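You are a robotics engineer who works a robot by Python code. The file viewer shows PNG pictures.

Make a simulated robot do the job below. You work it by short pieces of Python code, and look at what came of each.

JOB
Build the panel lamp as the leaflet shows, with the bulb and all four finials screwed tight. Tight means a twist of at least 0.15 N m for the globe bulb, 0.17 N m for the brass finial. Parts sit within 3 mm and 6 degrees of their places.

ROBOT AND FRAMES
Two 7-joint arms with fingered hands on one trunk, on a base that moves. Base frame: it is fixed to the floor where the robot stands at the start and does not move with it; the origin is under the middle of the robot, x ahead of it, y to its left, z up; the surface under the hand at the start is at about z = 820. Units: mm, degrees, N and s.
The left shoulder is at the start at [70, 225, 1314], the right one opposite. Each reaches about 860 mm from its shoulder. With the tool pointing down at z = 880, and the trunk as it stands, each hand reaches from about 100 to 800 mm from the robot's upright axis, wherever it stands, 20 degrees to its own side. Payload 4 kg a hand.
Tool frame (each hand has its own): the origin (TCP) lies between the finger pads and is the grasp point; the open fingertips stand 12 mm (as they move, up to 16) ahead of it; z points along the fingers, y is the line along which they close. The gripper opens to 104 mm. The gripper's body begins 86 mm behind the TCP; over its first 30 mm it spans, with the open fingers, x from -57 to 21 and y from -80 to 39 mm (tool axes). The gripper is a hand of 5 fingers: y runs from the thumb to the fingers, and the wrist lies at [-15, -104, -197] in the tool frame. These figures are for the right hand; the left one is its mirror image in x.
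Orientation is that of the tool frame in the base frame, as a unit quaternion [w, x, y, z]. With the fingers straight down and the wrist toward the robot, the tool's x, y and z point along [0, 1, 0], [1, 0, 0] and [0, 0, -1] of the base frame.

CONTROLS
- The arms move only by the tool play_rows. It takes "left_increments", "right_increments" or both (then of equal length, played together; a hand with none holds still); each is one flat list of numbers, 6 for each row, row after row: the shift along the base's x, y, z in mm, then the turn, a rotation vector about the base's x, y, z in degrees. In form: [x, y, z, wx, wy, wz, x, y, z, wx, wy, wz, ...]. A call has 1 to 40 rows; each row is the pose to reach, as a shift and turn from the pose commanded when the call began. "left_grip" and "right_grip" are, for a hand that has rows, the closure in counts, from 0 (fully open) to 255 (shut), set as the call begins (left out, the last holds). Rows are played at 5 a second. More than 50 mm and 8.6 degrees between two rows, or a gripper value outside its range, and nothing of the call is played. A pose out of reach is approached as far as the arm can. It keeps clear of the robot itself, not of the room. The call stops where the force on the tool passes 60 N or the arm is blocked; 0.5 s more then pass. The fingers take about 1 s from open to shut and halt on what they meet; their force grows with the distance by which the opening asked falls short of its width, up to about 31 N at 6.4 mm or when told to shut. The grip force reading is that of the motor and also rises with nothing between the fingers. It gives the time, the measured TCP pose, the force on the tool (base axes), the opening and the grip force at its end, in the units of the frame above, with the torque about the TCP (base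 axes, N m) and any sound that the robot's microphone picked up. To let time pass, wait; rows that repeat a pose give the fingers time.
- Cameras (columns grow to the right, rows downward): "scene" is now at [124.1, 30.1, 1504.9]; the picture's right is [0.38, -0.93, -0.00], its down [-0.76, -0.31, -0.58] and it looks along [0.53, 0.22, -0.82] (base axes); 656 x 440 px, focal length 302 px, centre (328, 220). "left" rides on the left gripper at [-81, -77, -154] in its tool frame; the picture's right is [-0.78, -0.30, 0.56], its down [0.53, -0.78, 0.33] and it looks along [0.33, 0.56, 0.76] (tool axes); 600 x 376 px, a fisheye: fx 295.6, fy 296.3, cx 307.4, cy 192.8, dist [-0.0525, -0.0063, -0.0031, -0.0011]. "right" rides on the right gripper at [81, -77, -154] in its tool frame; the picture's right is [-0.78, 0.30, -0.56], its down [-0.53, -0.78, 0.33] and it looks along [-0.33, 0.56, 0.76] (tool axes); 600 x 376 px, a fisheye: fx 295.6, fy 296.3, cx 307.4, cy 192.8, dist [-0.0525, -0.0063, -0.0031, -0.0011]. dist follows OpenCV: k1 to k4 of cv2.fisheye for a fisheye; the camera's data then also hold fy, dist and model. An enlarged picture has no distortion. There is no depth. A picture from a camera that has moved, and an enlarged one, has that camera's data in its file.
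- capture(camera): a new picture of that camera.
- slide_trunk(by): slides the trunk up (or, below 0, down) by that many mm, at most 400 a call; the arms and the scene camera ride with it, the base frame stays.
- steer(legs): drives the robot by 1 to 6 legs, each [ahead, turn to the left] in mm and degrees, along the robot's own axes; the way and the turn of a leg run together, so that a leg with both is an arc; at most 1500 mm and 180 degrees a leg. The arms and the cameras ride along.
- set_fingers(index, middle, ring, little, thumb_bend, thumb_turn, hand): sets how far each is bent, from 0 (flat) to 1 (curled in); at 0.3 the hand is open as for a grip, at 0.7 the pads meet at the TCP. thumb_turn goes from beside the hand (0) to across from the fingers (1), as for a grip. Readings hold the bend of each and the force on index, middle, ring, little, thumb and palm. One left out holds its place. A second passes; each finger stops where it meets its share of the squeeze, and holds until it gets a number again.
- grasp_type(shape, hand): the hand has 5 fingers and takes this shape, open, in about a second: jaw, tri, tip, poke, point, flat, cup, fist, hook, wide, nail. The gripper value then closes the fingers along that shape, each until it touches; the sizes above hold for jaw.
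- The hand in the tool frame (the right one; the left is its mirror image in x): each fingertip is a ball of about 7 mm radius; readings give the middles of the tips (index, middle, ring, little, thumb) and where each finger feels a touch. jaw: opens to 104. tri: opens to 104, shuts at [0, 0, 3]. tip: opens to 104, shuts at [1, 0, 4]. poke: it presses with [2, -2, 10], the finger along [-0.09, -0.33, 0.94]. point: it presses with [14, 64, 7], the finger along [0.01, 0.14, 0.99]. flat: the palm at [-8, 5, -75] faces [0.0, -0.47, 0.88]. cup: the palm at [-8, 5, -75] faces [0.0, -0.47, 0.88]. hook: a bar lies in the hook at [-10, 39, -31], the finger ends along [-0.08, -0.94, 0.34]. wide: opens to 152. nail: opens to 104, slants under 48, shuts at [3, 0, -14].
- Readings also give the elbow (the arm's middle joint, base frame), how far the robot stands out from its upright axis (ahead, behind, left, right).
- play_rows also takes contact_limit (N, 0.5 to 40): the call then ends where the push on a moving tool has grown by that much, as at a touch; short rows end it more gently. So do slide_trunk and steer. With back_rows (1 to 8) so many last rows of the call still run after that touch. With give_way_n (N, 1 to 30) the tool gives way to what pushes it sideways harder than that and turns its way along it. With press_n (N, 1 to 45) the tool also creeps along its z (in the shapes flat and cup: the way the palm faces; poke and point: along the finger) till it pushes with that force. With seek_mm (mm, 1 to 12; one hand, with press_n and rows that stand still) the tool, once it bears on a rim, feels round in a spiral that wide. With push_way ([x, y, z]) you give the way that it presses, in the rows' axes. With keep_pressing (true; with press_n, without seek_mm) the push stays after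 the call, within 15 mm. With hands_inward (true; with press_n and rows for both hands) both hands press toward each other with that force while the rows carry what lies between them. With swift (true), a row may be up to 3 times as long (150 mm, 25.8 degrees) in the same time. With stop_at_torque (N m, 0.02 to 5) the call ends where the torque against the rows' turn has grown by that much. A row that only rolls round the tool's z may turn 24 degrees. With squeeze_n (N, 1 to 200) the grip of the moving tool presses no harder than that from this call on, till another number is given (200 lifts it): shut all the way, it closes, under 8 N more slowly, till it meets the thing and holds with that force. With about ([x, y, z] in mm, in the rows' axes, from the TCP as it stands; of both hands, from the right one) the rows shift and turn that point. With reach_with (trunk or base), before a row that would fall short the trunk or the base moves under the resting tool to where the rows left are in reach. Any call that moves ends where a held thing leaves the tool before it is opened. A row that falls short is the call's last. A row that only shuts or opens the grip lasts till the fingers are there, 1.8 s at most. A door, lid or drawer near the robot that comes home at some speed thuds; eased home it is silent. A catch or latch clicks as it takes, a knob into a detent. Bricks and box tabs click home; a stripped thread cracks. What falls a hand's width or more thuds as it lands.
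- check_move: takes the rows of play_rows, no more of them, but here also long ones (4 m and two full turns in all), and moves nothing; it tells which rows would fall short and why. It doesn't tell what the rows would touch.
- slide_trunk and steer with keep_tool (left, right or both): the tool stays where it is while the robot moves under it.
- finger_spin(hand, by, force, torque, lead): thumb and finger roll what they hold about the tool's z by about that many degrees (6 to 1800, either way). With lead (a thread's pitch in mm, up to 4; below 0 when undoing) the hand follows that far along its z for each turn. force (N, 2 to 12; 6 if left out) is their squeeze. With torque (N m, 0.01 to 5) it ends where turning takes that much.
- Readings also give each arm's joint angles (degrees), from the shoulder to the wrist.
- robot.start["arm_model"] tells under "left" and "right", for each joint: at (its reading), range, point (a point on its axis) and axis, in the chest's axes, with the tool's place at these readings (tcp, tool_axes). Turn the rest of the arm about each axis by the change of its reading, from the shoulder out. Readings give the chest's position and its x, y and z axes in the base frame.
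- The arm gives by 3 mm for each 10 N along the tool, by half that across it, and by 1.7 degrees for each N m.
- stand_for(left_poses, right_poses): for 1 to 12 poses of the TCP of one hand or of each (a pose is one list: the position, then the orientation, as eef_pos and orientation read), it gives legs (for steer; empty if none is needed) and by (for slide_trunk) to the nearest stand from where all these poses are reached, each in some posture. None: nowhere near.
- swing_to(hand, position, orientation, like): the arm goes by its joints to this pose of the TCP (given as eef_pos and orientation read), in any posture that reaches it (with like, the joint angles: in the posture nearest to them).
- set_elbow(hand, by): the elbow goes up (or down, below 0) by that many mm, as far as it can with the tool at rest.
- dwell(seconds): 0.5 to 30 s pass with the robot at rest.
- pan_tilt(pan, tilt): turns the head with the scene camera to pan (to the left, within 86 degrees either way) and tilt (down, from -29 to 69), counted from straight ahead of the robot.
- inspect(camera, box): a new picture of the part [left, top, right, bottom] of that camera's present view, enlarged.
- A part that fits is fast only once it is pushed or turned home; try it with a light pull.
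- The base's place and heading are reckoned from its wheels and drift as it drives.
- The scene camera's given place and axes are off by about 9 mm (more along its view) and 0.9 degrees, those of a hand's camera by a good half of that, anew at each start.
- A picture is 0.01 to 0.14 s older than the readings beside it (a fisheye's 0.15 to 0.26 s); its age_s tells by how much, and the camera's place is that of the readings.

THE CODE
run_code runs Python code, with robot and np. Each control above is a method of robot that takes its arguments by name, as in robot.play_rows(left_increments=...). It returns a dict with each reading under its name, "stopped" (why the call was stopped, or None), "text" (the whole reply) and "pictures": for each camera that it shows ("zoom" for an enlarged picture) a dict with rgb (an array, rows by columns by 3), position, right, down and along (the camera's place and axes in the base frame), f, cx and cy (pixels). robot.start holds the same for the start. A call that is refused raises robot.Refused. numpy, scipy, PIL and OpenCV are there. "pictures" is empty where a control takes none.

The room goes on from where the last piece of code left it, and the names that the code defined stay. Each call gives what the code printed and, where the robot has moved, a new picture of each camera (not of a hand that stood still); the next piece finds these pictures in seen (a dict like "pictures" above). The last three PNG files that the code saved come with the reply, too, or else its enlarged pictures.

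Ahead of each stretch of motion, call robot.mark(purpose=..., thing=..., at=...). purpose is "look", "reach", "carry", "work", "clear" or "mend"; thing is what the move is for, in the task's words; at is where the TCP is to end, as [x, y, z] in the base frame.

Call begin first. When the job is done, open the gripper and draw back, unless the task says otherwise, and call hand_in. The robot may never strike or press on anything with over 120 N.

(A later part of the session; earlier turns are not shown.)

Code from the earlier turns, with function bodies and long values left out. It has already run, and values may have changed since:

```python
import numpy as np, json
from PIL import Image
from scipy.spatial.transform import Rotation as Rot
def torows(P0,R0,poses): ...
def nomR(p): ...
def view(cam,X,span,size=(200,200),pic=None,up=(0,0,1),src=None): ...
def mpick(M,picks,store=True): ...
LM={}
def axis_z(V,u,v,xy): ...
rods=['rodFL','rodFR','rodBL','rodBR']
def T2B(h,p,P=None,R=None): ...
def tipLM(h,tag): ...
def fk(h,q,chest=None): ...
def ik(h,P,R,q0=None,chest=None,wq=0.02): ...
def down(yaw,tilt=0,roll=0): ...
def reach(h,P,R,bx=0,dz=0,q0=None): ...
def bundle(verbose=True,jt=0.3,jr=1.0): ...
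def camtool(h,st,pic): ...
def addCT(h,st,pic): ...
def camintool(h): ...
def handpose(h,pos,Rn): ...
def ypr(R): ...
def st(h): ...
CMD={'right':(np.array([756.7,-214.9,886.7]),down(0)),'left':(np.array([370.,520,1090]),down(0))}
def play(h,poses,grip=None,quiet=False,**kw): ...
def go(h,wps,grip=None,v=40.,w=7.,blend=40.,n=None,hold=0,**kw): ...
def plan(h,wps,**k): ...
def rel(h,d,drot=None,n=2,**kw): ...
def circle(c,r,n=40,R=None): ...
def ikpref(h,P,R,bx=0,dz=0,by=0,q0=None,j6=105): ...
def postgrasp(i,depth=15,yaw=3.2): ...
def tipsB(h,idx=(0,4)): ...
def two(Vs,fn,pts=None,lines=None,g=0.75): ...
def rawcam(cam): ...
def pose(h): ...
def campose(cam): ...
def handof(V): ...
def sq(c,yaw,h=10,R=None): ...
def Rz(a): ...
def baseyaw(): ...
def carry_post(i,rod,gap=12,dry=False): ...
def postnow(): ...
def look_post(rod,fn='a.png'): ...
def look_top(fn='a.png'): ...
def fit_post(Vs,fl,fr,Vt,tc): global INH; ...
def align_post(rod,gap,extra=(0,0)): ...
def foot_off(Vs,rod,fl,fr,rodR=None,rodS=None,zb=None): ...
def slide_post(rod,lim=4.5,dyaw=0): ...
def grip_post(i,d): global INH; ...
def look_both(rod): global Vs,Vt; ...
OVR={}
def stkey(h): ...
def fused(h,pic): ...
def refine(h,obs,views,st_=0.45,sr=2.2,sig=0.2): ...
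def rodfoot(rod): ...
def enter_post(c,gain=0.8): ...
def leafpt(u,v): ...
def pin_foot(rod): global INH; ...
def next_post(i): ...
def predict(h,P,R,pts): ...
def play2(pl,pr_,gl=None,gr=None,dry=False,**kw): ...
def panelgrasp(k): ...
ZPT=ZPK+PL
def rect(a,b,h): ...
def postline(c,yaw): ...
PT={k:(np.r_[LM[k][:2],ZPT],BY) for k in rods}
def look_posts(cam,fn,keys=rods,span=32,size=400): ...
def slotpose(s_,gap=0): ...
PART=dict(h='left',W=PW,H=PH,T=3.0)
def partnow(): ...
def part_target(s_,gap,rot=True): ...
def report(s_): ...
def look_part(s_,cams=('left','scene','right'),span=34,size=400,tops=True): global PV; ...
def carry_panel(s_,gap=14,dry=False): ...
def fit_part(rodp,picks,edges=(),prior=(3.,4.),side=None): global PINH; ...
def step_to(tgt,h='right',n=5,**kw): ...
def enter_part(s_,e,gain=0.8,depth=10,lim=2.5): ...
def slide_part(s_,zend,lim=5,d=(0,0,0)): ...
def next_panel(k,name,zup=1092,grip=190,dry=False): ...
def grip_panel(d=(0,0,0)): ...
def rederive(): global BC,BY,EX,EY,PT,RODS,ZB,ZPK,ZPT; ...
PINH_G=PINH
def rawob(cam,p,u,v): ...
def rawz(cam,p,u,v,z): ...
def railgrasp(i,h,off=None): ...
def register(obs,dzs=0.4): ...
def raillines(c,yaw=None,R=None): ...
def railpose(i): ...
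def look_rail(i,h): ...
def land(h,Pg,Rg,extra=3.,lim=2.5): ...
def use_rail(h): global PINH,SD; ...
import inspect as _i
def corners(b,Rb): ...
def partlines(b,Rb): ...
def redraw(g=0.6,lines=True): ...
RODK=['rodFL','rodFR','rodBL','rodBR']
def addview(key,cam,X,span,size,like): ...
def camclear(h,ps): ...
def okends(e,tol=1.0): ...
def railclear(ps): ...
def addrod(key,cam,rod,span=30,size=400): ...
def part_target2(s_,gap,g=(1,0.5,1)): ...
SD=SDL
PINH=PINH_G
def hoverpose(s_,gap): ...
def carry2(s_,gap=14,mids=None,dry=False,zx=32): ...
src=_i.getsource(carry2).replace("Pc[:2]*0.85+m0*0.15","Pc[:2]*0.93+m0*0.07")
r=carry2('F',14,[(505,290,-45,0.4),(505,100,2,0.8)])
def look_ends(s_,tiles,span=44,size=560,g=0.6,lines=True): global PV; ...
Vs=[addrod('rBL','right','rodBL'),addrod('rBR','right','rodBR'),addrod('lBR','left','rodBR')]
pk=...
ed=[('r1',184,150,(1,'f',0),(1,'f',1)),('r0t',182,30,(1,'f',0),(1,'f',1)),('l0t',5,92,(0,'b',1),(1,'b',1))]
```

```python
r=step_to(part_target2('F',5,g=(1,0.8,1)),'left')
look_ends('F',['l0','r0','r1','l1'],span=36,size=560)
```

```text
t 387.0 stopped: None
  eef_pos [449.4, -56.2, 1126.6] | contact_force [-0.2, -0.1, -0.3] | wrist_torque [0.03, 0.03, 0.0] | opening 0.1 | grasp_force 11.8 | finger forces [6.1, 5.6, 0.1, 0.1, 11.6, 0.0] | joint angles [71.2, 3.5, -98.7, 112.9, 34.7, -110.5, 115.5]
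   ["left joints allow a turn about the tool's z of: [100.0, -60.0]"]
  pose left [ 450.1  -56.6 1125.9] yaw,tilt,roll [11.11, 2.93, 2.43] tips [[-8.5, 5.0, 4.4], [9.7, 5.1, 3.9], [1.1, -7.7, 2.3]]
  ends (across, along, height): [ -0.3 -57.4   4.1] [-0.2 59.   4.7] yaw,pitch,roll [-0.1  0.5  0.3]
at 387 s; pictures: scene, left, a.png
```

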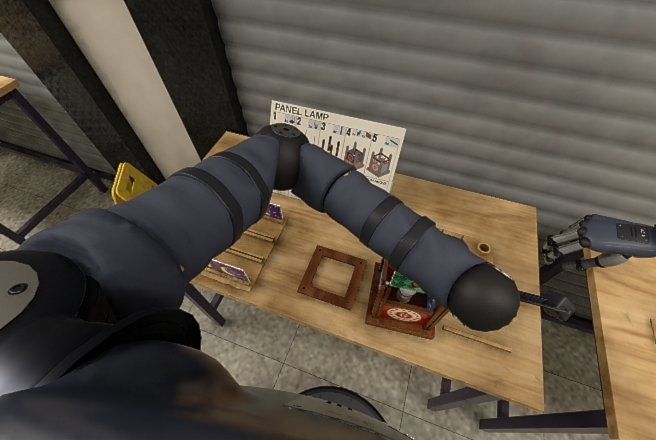

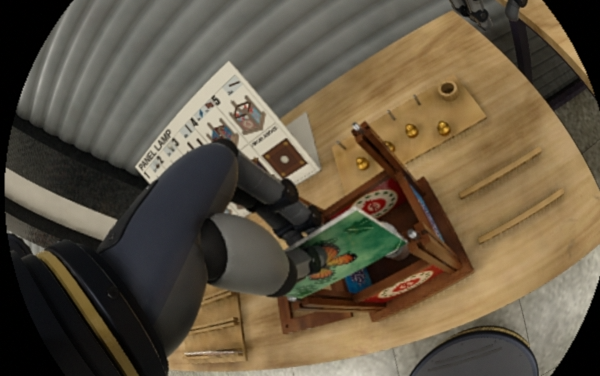

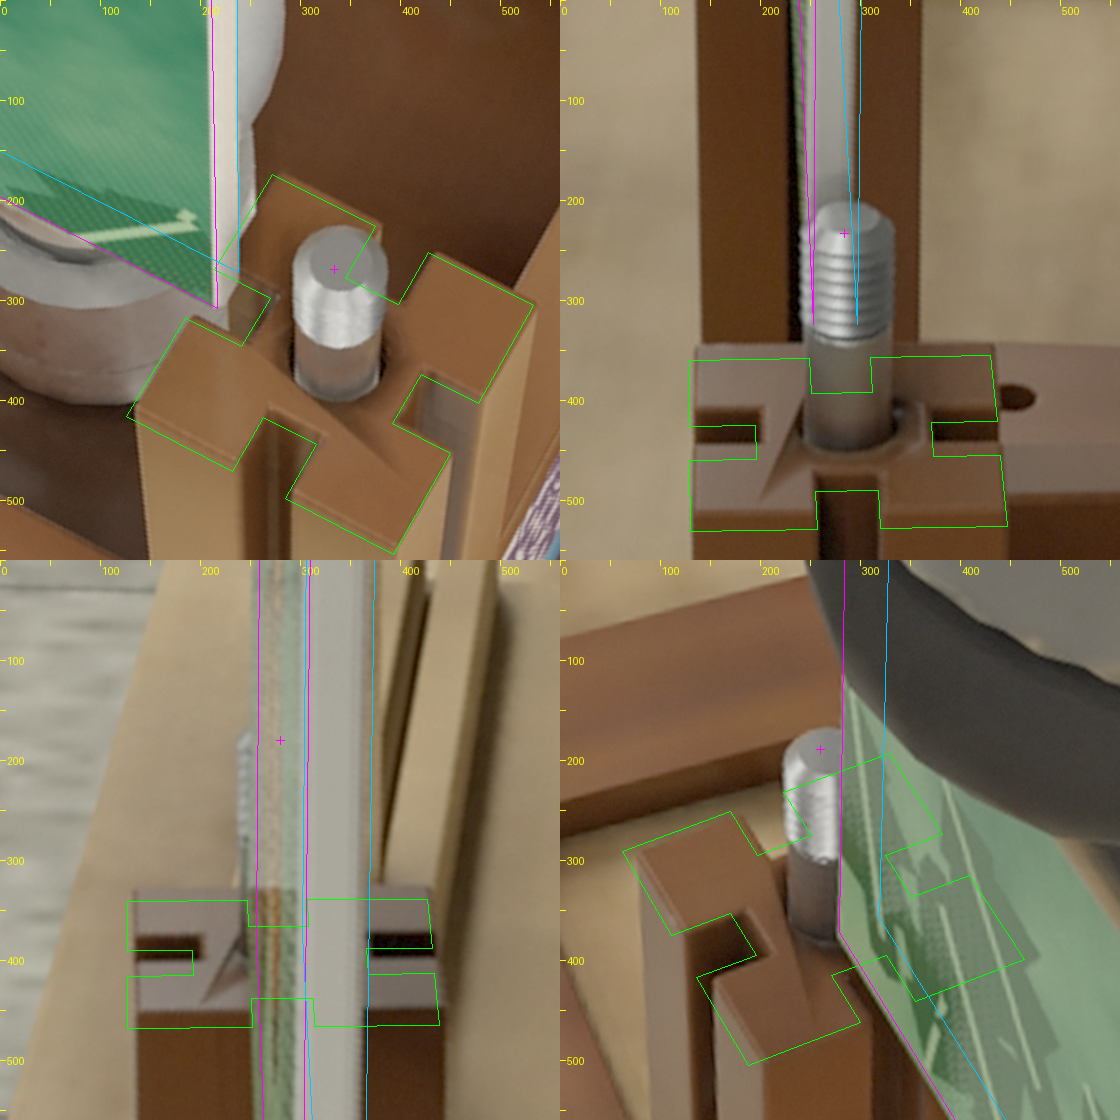

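```python
pk=[('l0',213,308,(0,'f',0)),('l0',239,278,(0,'b',0)),('l1',278,376,(1,'f',0))]
ed=[('r0',247,100,(0,'f',0),(0,'f',1)),('r0',294,100,(0,'b',0),(0,'b',1)),('r1',248,200,(1,'f',0),(1,'f',1)),('r1',300,200,(0,'f',0),(0,'f',1)),('r1',364,200,(0,'b',0),(0,'b',1))]
e=fit_part({'l0':(341,262),'r0':(287,217),'l1':(268,192),'r1':(283,168)},pk,ed,prior=(1.5,1.),side='F')
```

```text
refine left [-0.6 -0.   0.2  0.9  0.5 -1.2] cost 0.7
refine right [-0.  -0.7 -0.7  0.6 -0.6  0.3] cost 1.5
moved [ 0.  -0.1 -0.4  0.1  0.1  0.1] res [0.3, 0.18, 0.15, 0.03, 0.08, 0.14, 0.0, 0.01]
  ends (across, along, height): [ -1.  -57.2   3.8] [-0.9 59.2  4.7] yaw,pitch,roll [-0.   0.6  0.5]
at 387 s; pictures: none, as the robot has not moved
```

```python
r=enter_part('F',e,gain=0.85,depth=12)
look_ends('F',['l0','r0','r1','l1'],span=50,size=450)
```

```text
corr [ 0.9 -0.7  0. ] 0.03
t 388.9 stopped: None
  eef_pos [452.1, -58.3, 1110.6] | contact_force [-0.9, 0.7, 0.1] | wrist_torque [0.0, 0.01, 0.04] | opening 0.1 | grasp_force 12.2 | finger forces [5.7, 6.6, 0.0, 0.1, 12.1, 0.1] | joint angles [69.8, 3.5, -100.2, 111.4, 32.9, -108.9, 115.6]
   ["left joints allow a turn about the tool's z of: [100.0, -60.0]"]
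  pose left [ 451.5  -57.3 1110.3] yaw,tilt,roll [11.11, 2.9, 2.35] tips [[-10.1, 4.2, 4.3], [9.0, 5.5, 3.5], [1.1, -7.7, 2.3]]
  ends (across, along, height): [  0.8 -58.4 -11.9] [  0.8  58.  -11.2] yaw,pitch,roll [0.  0.6 0.3]
at 389 s; pictures: scene, left, a.png
```

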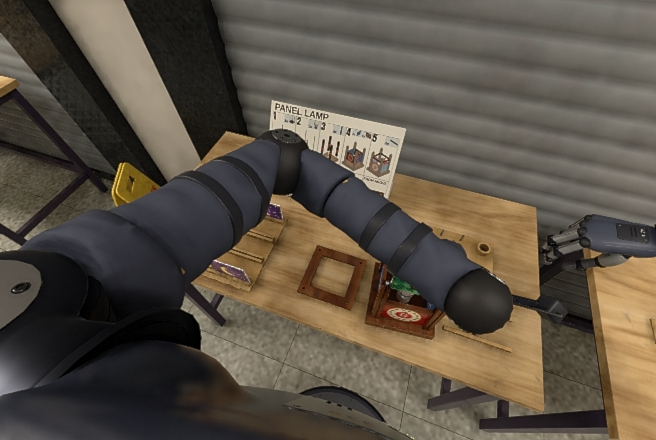

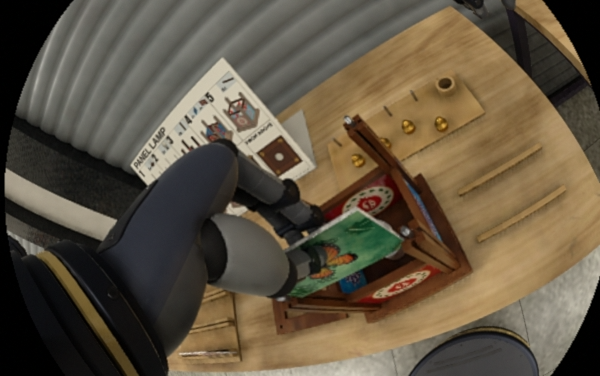

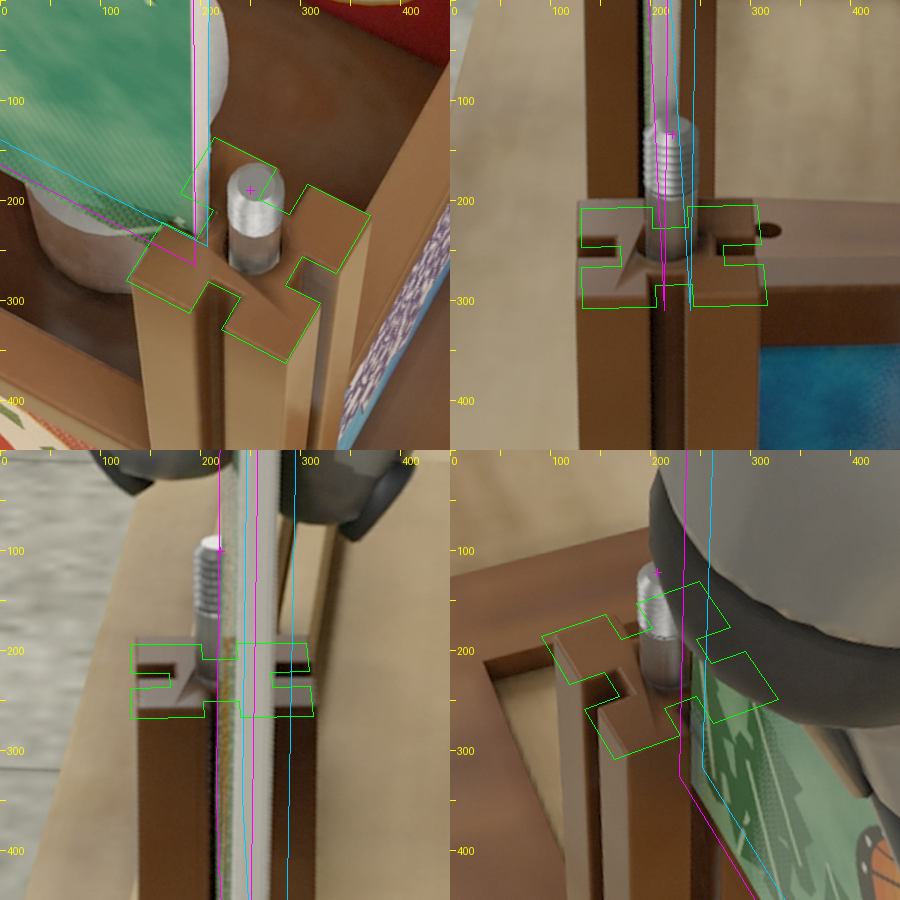

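```python
r=slide_part('F',952.6,lim=4)
```

```text
t 393.5 stopped: stopped in row 9 (left hand): the force on the tool changed by as much as was asked; the commanded pose now lies on the row's line, as far along as the tool got
  eef_pos [452.1, -57.1, 1032.1] | contact_force [-0.9, 0.4, 1.9] | wrist_torque [0.02, 0.02, 0.02] | opening 0.1 | grasp_force 12.3 | finger forces [6.6, 6.5, 0.1, 0.1, 13.1, 0.1] | joint angles [63.8, 2.8, -107.9, 103.2, 25.7, -100.7, 117.9]
   ["left joints allow a turn about the tool's z of: [100.0, -60.0]", "stopped in row 9 (left hand): the force on the tool changed by as much as was asked; the commanded pose now lies on the row's line, as far along as the tool got"]
  pose left [ 452.   -57.4 1032.5] yaw,tilt,roll [11.08, 3.0, 2.28] tips [[-8.4, 3.4, 3.6], [9.0, 5.5, 3.5], [1.1, -7.7, 2.3]]
bottom z 955.1 wanted 952.6
  ends (across, along, height): [  1.4 -58.6 -89.6] [  1.4  57.8 -89.1] yaw,pitch,roll [0.  0.5 0.3]
at 393 s; pictures: scene, left, a.png
```

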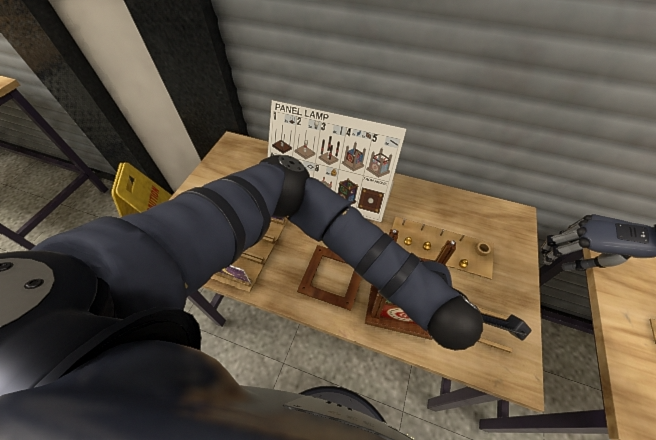

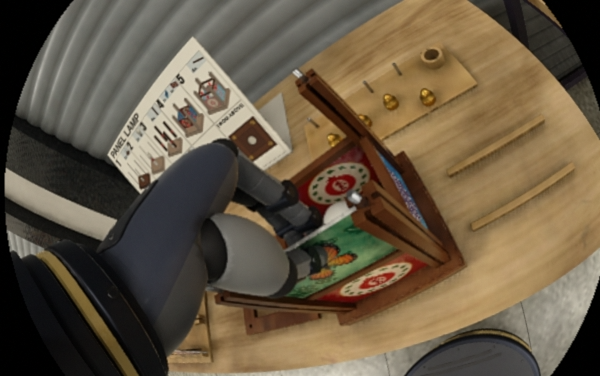

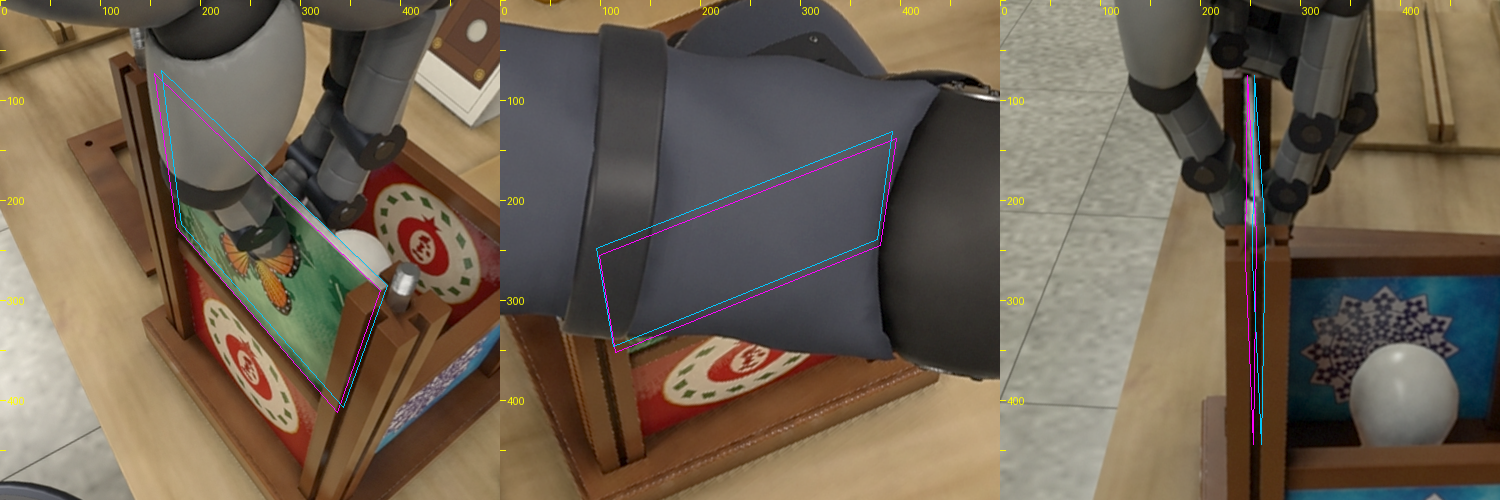

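```python
PINH=PINH_G=( (PINH[0]+PINH_G[0])/2, Rot.concatenate([PINH[1],PINH_G[1]]).mean())
r=next_panel('g3','green upper panel',zup=1092)
```

```text
26 every row is in reach
t 400.3 stopped: None
  eef_pos [600.8, 581.2, 905.5] | contact_force [-0.4, 0.1, -0.4] | wrist_torque [-0.01, 0.0, 0.03] | opening 24.4 | grasp_force 0.0 | finger forces [0.0, 0.1, 0.0, 0.0, 0.0, 0.0] | joint angles [44.0, 50.1, -78.2, 30.0, 136.4, -22.6, -54.5]
   ["left joints allow a turn about the tool's z of: [10.0, 0.0]"]
  pose left [600.9 581.5 904.6] yaw,tilt,roll [2.98, 0.3, -0.19] tips [[-7.5, 20.2, 4.1], [8.8, 20.6, 4.2], [-0.9, -20.7, 2.9]]
off [-0.9  1.1 -2. ]
at 400 s; pictures: scene, left, a.png
```

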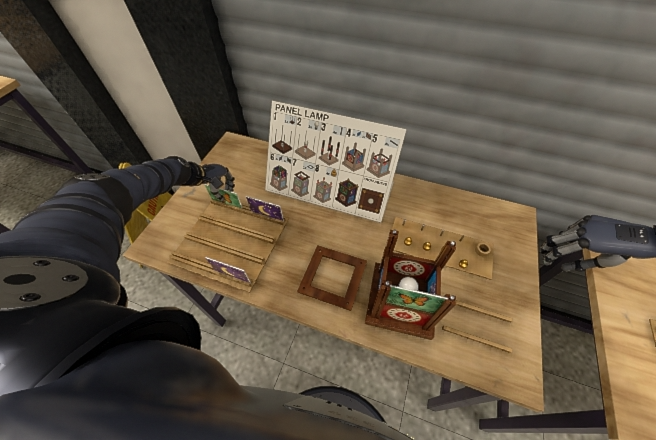

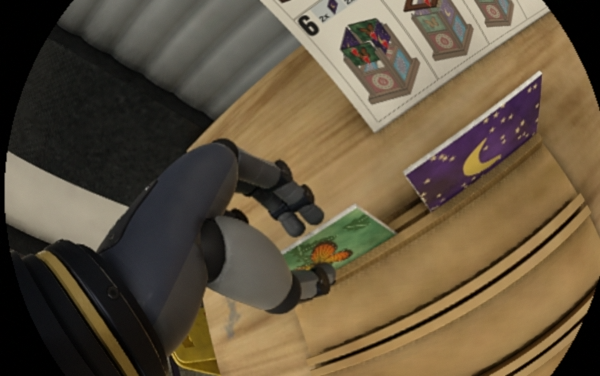

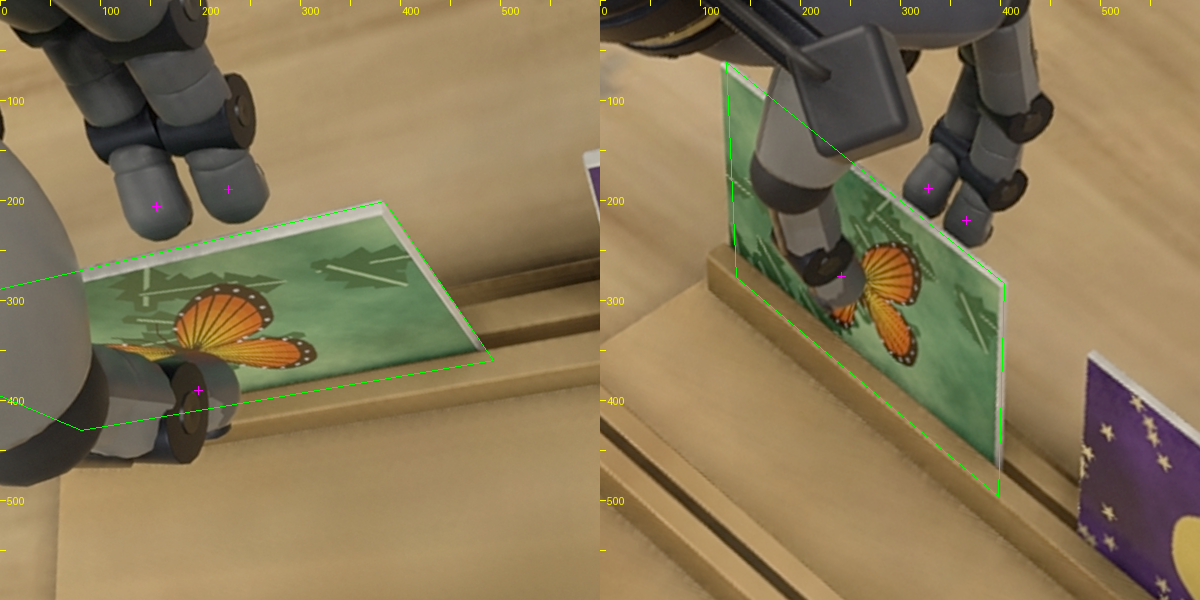

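```python
z=robot.inspect(camera='left',box=[320,5,440,115])['pictures']['zoom']['rgb'];Image.fromarray(z).save('b.png')
ok=grip_panel();print(ok)
if ok: carry2('B',14,[(590,300,-40,0.4),(582,130,2,0.8)],dry=True)
```

```text
t 401.8 stopped: None
  eef_pos [601.8, 582.1, 903.8] | contact_force [-0.2, -0.6, -0.4] | wrist_torque [0.0, -0.02, 0.05] | opening 0.1 | grasp_force 11.6 | finger forces [6.7, 4.3, 0.0, 0.1, 10.7, 0.0] | joint angles [44.1, 50.1, -78.4, 30.2, 136.2, -22.4, -54.2]
   ["left joints allow a turn about the tool's z of: [10.0, 0.0]"]
  pose left [602.1 582.4 903.9] yaw,tilt,roll [3.02, 0.42, -0.05] tips [[-8.8, 5.1, 5.1], [9.2, 4.8, 2.7], [-0.1, -7.9, 2.9]]
True
22 every row is in reach
[602.0, 580.0, 919.0] 3 | [602.0, 579.0, 952.0] 3 | [601.0, 571.0, 988.0] 3 | [601.0, 560.0, 1022.0] 3 | [600.0, 533.0, 1041.0] 3 | [598.0, 497.0, 1052.0] 4 | [597.0, 462.0, 1064.0] 4 | [595.0, 427.0, 1076.0] 5 | [594.0, 392.0, 1087.0] 5 | [592.0, 356.0, 1099.0] 6 | [591.0, 321.0, 1111.0] 6 | [589.0, 285.0, 1121.0] 7 | [588.0, 249.0, 1130.0] 7 | [586.0, 213.0, 1139.0] 8 | [584.0, 177.0, 1148.0] 9 | [583.0, 141.0, 1156.0] 10 | [581.0, 105.0, 1159.0] 10 | [580.0, 68.0, 1157.0] 11 | [579.0, 30.0, 1156.0] 11 | [578.0, -7.0, 1155.0] 11 | [578.0, -36.0, 1149.0] 12 | [578.0, -38.0, 1139.0] 12
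at 402 s; pictures: scene, left, b.png
```

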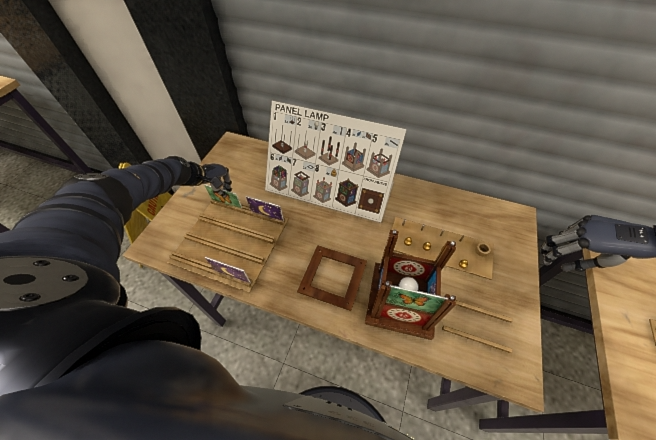

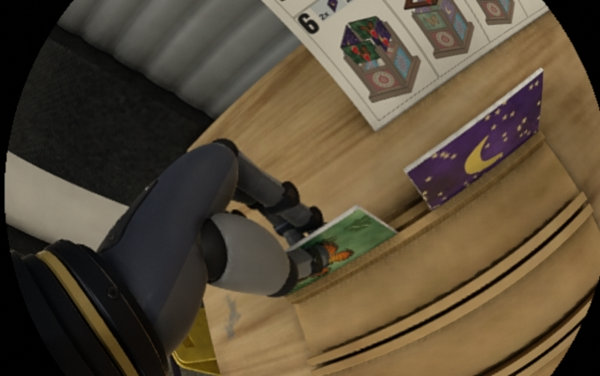

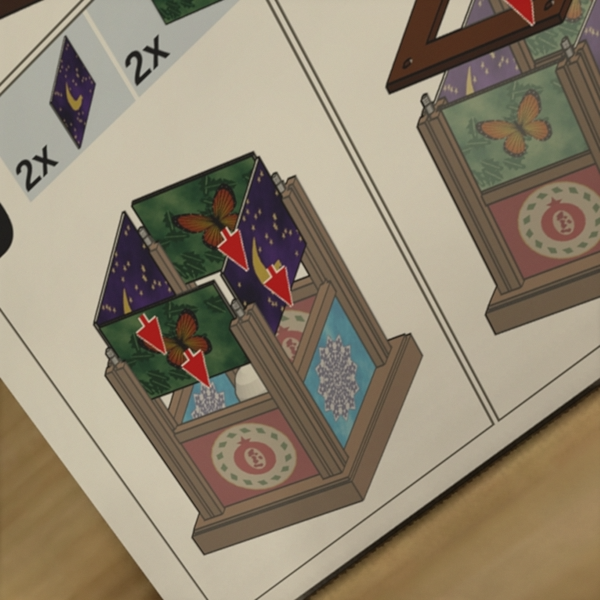

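```python
r=carry2('B',14,[(590,300,-40,0.4),(582,130,2,0.8)])
if r:
    look_ends('B',['l0','r0','r1','l0t','s1','l1'],span=40,size=500)
    Vs=[addrod('rFR','right','rodFR'),addrod('rFL','right','rodFL'),addrod('lFR','left','rodFR'),addrod('lFL','left','rodFL')]
    two(Vs,'b.png',lines=[postline(*PT[k]) for k in rods],pts=[LM[k] for k in RODK],g=0.65)
```

```text
22 every row is in reach
t 406.7 stopped: None
  eef_pos [576.9, -37.9, 1137.8] | contact_force [0.0, -0.5, -0.5] | wrist_torque [-0.01, -0.02, -0.01] | opening 0.1 | grasp_force 11.8 | finger forces [7.0, 4.8, 0.0, 0.0, 11.9, 0.0] | joint angles [83.0, 7.8, -102.7, 96.4, 42.9, -89.1, 106.7]
   ["left joints allow a turn about the tool's z of: [80.0, -100.0]"]
  pose left [ 576.9  -37.6 1137.1] yaw,tilt,roll [12.12, 2.78, 1.29] tips [[-8.6, 4.9, 4.0], [8.8, 5.3, 3.7], [-0.1, -7.9, 2.9]]
  ends (across, along, height): [ -1.4 -59.4  14.4] [-1.5 57.  14.1] yaw,pitch,roll [ 0.1  0.1 -0.1]
at 407 s; pictures: scene, left, a.png, b.png
```

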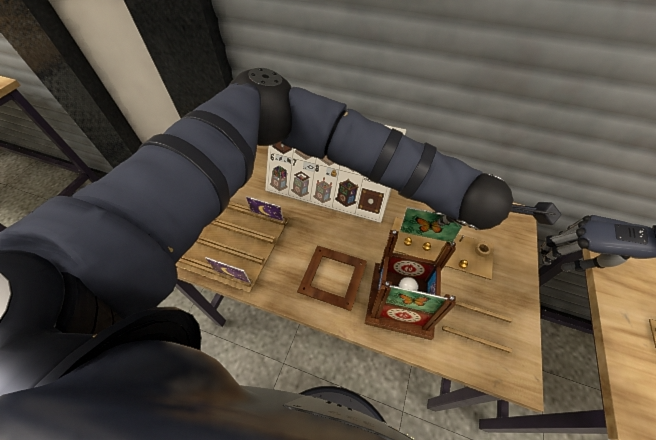

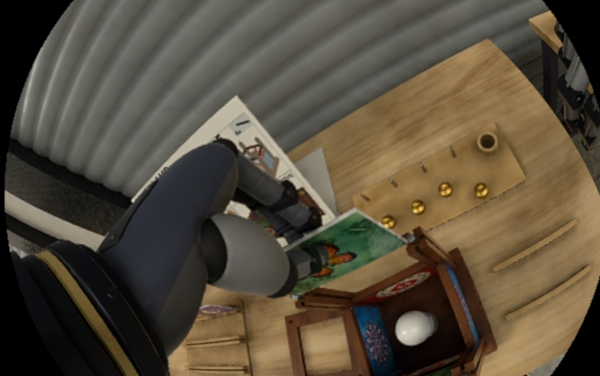

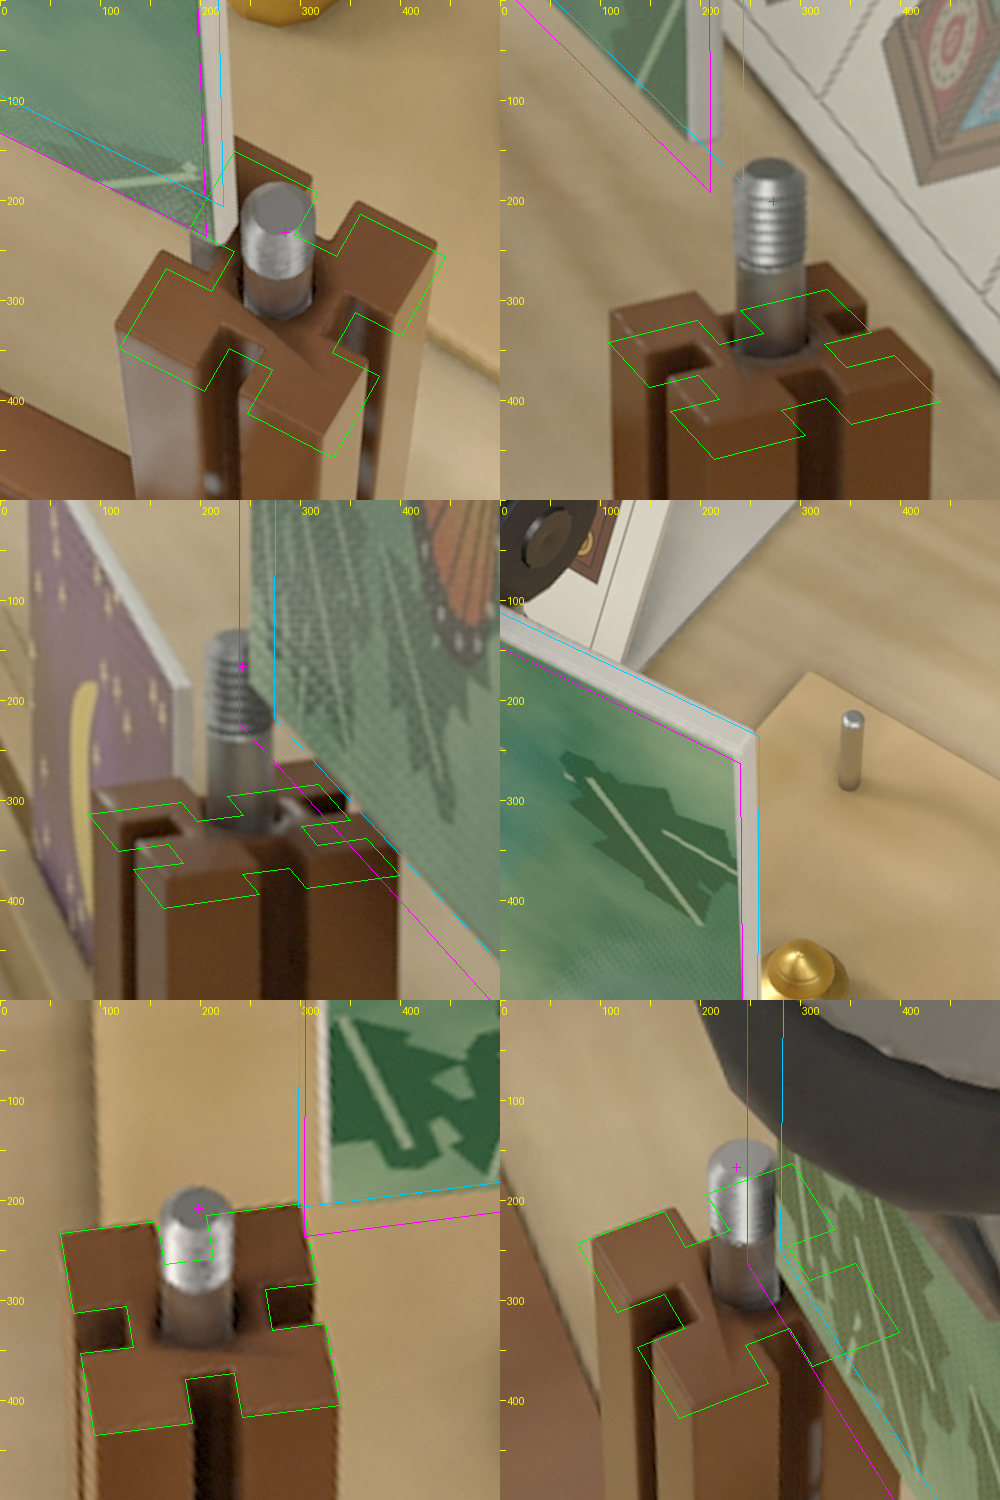

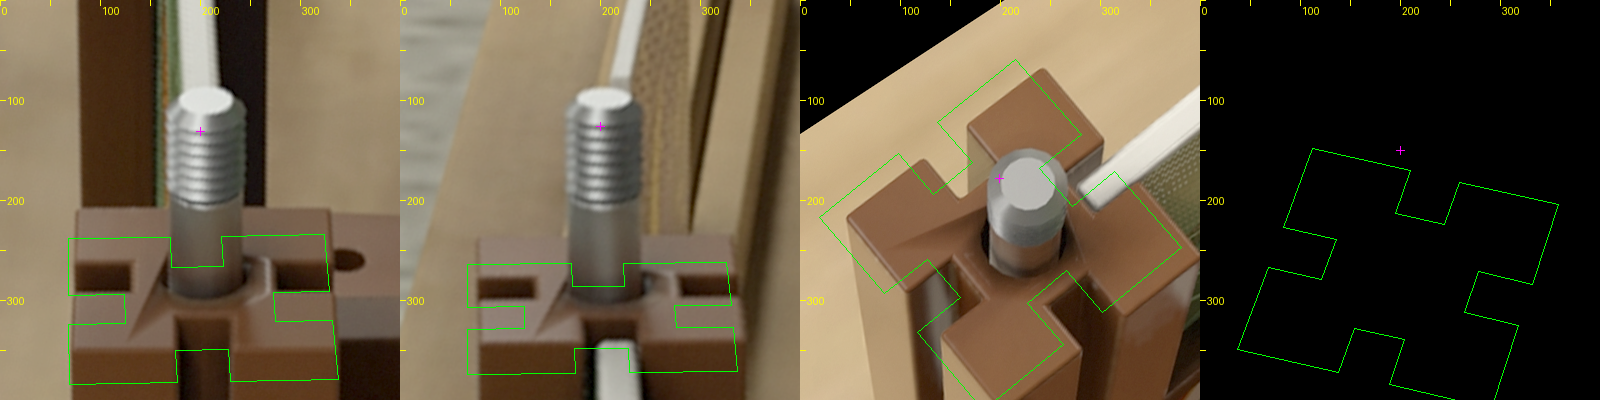

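```python
pk=[('l0',215,246,(0,'f',0)),('l0',238,221,(0,'b',0)),('r0',188,141,(0,'f',0)),('r0',221,139,(0,'b',0)),('r1',250,182,(1,'f',0)),
 ('l0t',238,260,(0,'f',1)),('l0t',257,232,(0,'b',1)),('s1',328,205,(1,'f',0)),('l1',278,265,(1,'f',0))]
ed=[('l0t',5,113,(0,'b',1),(1,'b',1))]
e=fit_part({'l0':(279,211),'r0':(270,169),'r1':(239,139),'s1':(198,208),'l1':(243,160),'rFR':(206,100),'rFL':(204,99),'lFR':(228,183)},pk,ed,side='B')
```

```text
refine left [-1.1 -1.9  0.8  3.   0.5 -0.6] cost 9.4
refine right [-0.4 -1.7 -2.   0.7  0.9 -1.3] cost 8.9
scene shift [-0. -0. -0.]
moved [ 0.2 -0.9  2.3 -0.8 -0.1 -1.6] res [0.29, 0.26, 0.33, 0.19, 0.38, 0.14, 0.14, 1.39, 0.25, 0.38]
  ends (across, along, height): [ -4.5 -62.8  18.2] [-1.2 53.6 16.6] yaw,pitch,roll [-1.6  0.1 -0.8]
at 407 s; pictures: none, as the robot has not moved
```

```python
OVR.pop('left',None);pic=campose('left')
for V in PV.values():
    if V['cam']=='left': V['pos']=np.array(pic['position'],float);V['Rn']=nomR(pic)
e=fit_part({'l0':(279,211),'l1':(243,160)},pk,ed,side='B')
```

```text
refine left [-1.1 -1.6  0.8  1.6  1.3 -2.5] cost 6.9
moved [-0. -0. -0.  0. -0.  0.] res [0.24, 0.28, 0.28, 0.15, 0.44, 0.11, 0.14, 1.21, 0.27, 0.37]
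  ends (across, along, height): [ -4.5 -62.6  18.2] [-1.  53.7 16.5] yaw,pitch,roll [-1.7  0.1 -0.8]
at 407 s; pictures: none, as the robot has not moved
```

```python
def step2(tgt,h,n=5):
    P,R=CMD[h];Pt,Rt=tgt;ps=[]
    for a,b in zip([0.45,0.85,1,1,1],[0.08,0.3,0.6,0.87,1]):
        ps.append((np.r_[P[:2]+(Pt[:2]-P[:2])*a,P[2]+(Pt[2]-P[2])*b],Rot.from_rotvec((Rt*R.inv()).as_rotvec()*a)*R))
    c=robot.check_move(**{h+'_increments':torows(P,R,ps)})['text']
    if 'every row is in reach' not in c: print(c);return None
    return play(h,ps)
r=step2(part_target2('B',5,g=(1,0.8,1)),'left')
look_ends('B',['l0','r0','r1','l1','s0','s1'],span=36,size=500)
```

```text
t 407.9 stopped: None
  eef_pos [578.3, -35.2, 1125.7] | contact_force [0.0, 0.4, 0.0] | wrist_torque [-0.03, 0.0, 0.0] | opening 0.1 | grasp_force 12.2 | finger forces [7.0, 4.6, 0.0, 0.0, 11.8, 0.0] | joint angles [81.8, 7.1, -103.2, 94.4, 42.6, -89.5, 107.0]
   ["left joints allow a turn about the tool's z of: [80.0, -100.0]"]
  pose left [ 578.8  -34.5 1126.4] yaw,tilt,roll [13.65, 2.68, 2.29] tips [[-8.6, 4.9, 4.0], [8.8, 5.3, 3.7], [-0.1, -7.9, 2.9]]
  ends (across, along, height): [  0.4 -57.3   6. ] [ 0.3 59.1  6.1] yaw,pitch,roll [0.  0.3 0.1]
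at 408 s; pictures: scene, left, a.png
```

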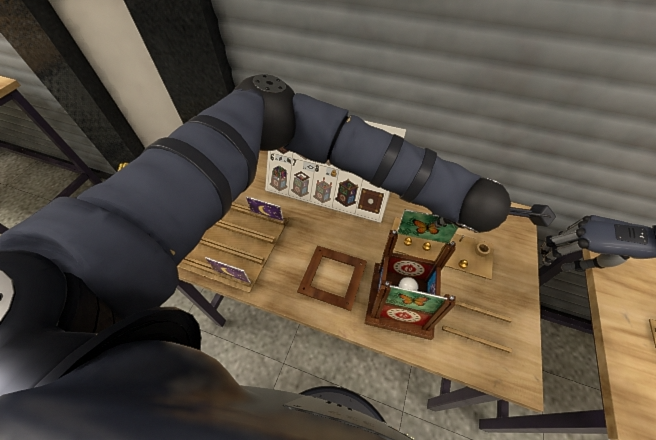

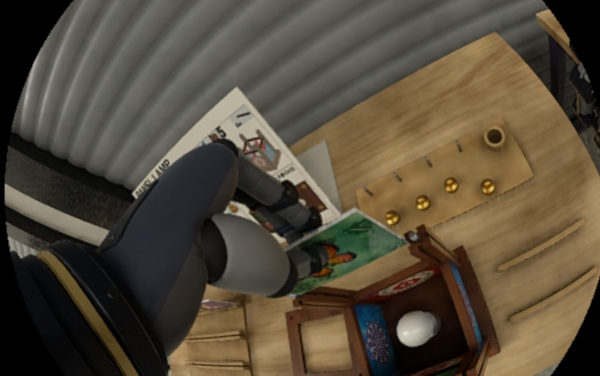

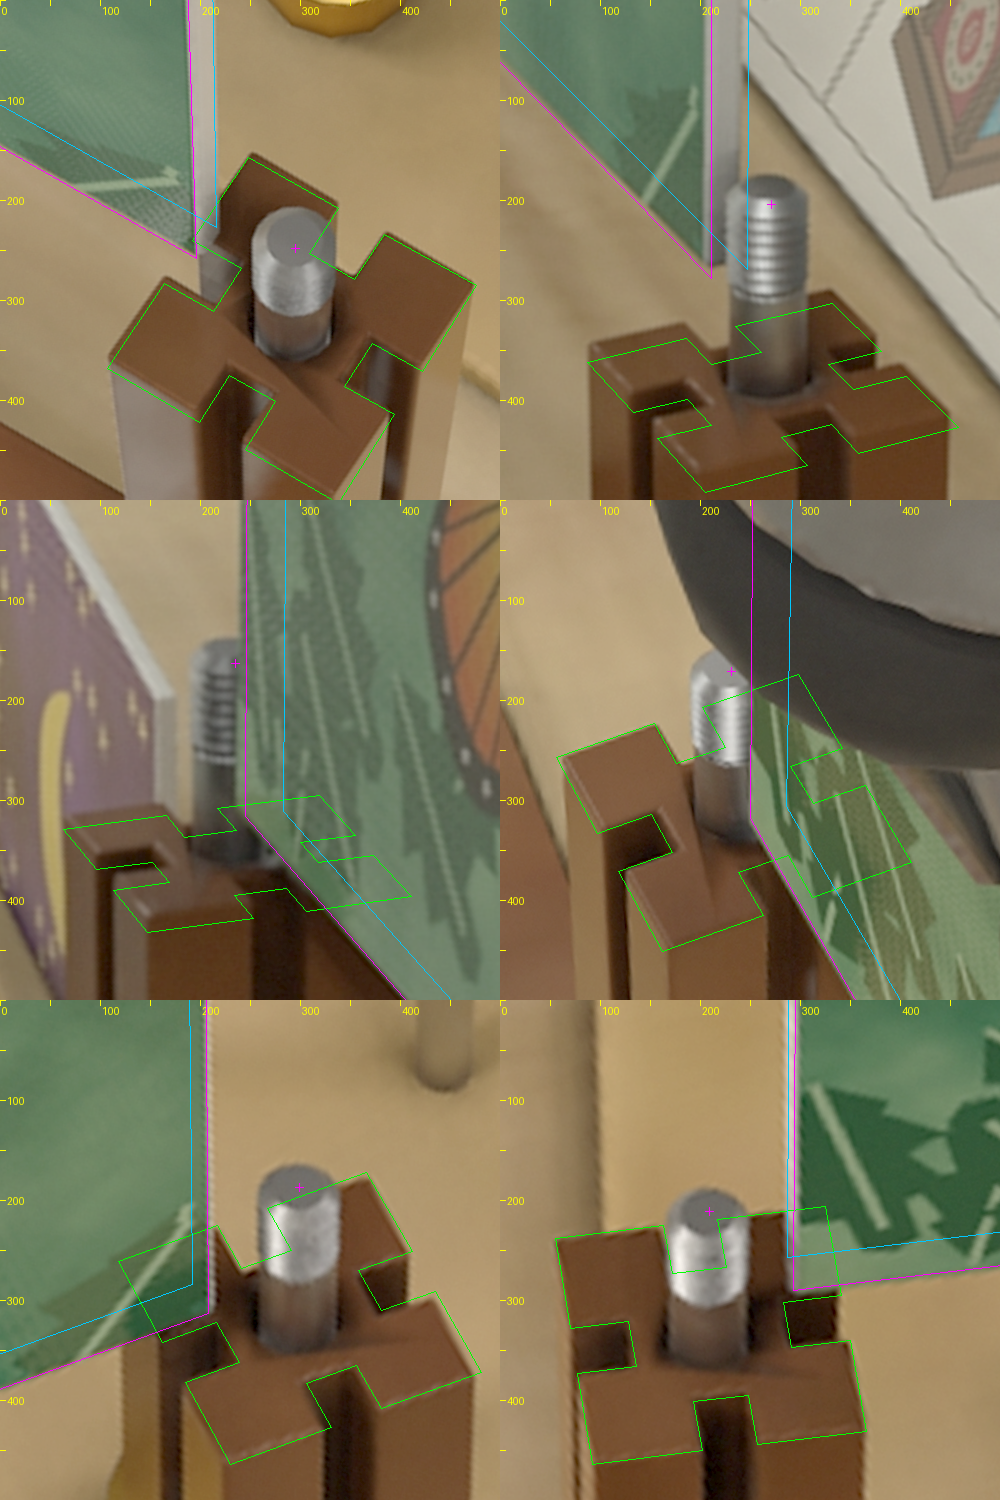

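```python
pk=[('l0',192,255,(0,'f',0)),('l0',217,227,(0,'b',0)),('r0',203,266,(0,'f',0)),('r1',238,307,(1,'f',0)),('l1',250,320,(1,'f',0)),('s0',212,314,(0,'f',0)),('s1',297,293,(1,'f',0))]
e=fit_part({'l0':(294,238),'r0':(268,187),'r1':(228,148),'s0':(299,187),'s1':(207,212),'l1':(231,170)},pk,prior=(1.5,1.),side='B')
if okends(e,1.2):
    r=enter_part('B',e,gain=0.8,depth=12)
    look_ends('B',['s0','s1','r0','l1'],span=50,size=450)
```

```text
refine left [-0.4 -0.7  0.3  1.4  0.5 -3. ] cost 2.4
refine right [-0.2 -0.6 -1.  -0.1  0.4 -1.9] cost 2.4
scene shift [-0.  -0.1  0. ]
moved [ 0.   0.5 -0.4 -0.2 -0.   0. ] res [0.25, 0.15, 0.08, 0.13, 0.13, 0.2, 0.11]
  ends (across, along, height): [ -0.1 -57.6   6. ] [ 0.1 58.8  5.9] yaw,pitch,roll [-0.1  0.3 -0.1]
corr [ 0.1 -0.5  0. ] 0.07
t 410.1 stopped: None
  eef_pos [579.0, -35.3, 1107.8] | contact_force [-1.0, -0.1, -0.4] | wrist_torque [0.03, 0.01, -0.02] | opening 0.1 | grasp_force 12.1 | finger forces [6.8, 4.8, 0.1, 0.1, 11.7, 0.0] | joint angles [79.9, 6.8, -104.3, 93.1, 40.8, -88.3, 107.5]
   ["left joints allow a turn about the tool's z of: [80.0, -100.0]"]
  pose left [ 579.6  -35.2 1107.3] yaw,tilt,roll [13.62, 2.65, 2.28] tips [[-10.0, 4.6, 4.7], [8.0, 5.9, 3.9], [-1.0, -7.3, 3.5]]
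  ends (across, along, height): [  1.2 -57.9 -13.3] [  1.1  58.5 -13.6] yaw,pitch,roll [ 0.1  0.3 -0.2]
at 410 s; pictures: scene, left, a.png
```

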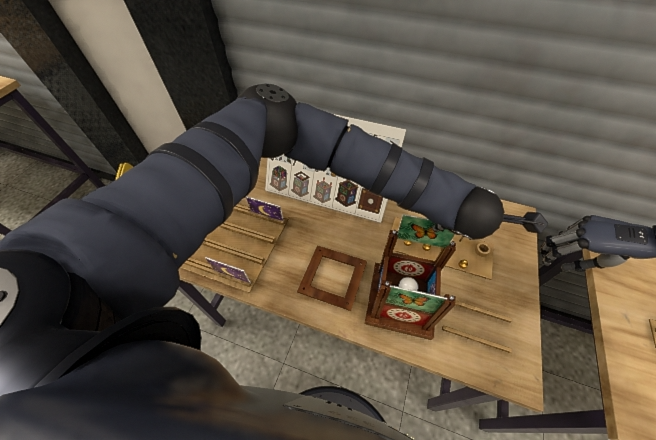

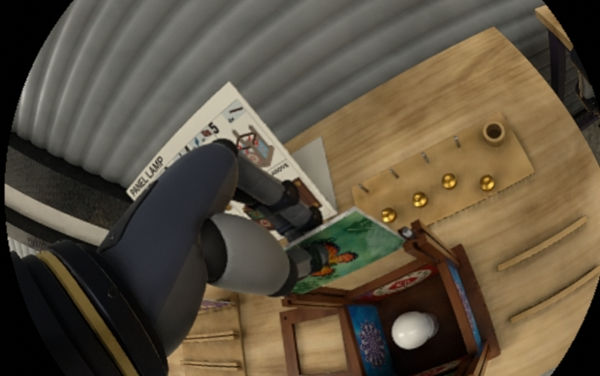

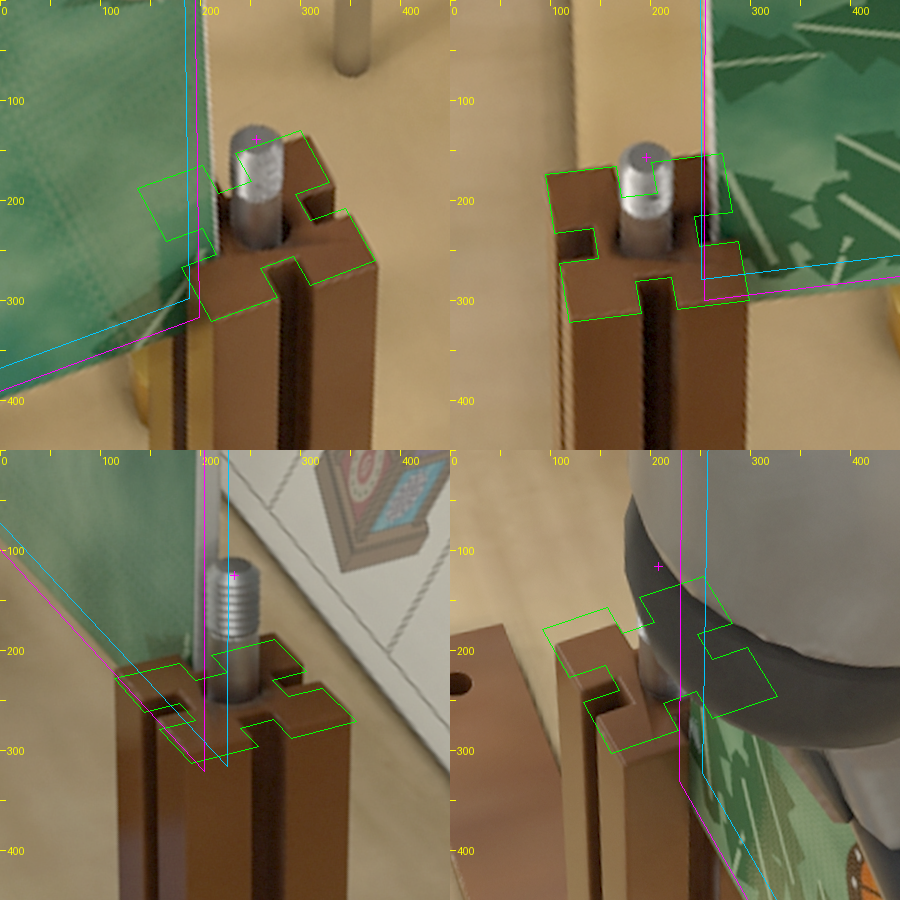

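```python
r=slide_part('B',953,lim=4)
```

```text
t 414.6 stopped: stopped in row 9 (left hand): the force on the tool changed by as much as was asked; the commanded pose now lies on the row's line, as far along as the tool got
  eef_pos [578.6, -35.2, 1030.0] | contact_force [-0.2, 1.2, 1.3] | wrist_torque [-0.01, -0.02, 0.0] | opening 0.1 | grasp_force 12.1 | finger forces [8.1, 4.6, 0.1, 0.0, 12.9, 0.1] | joint angles [73.1, 4.3, -109.6, 85.3, 34.8, -81.9, 110.2]
   ["left joints allow a turn about the tool's z of: [80.0, -70.0]", "stopped in row 9 (left hand): the force on the tool changed by as much as was asked; the commanded pose now lies on the row's line, as far along as the tool got"]
  pose left [ 578.4  -34.8 1030.6] yaw,tilt,roll [13.67, 2.74, 2.31] tips [[-7.0, 4.7, 5.1], [8.0, 5.9, 3.9], [-0.4, -7.1, 2.4]]
bottom z 954.3 wanted 953
  ends (across, along, height): [  0.2 -57.3 -90. ] [ -0.   59.1 -90.3] yaw,pitch,roll [ 0.1  0.2 -0.1]
at 415 s; pictures: scene, left, a.png
```

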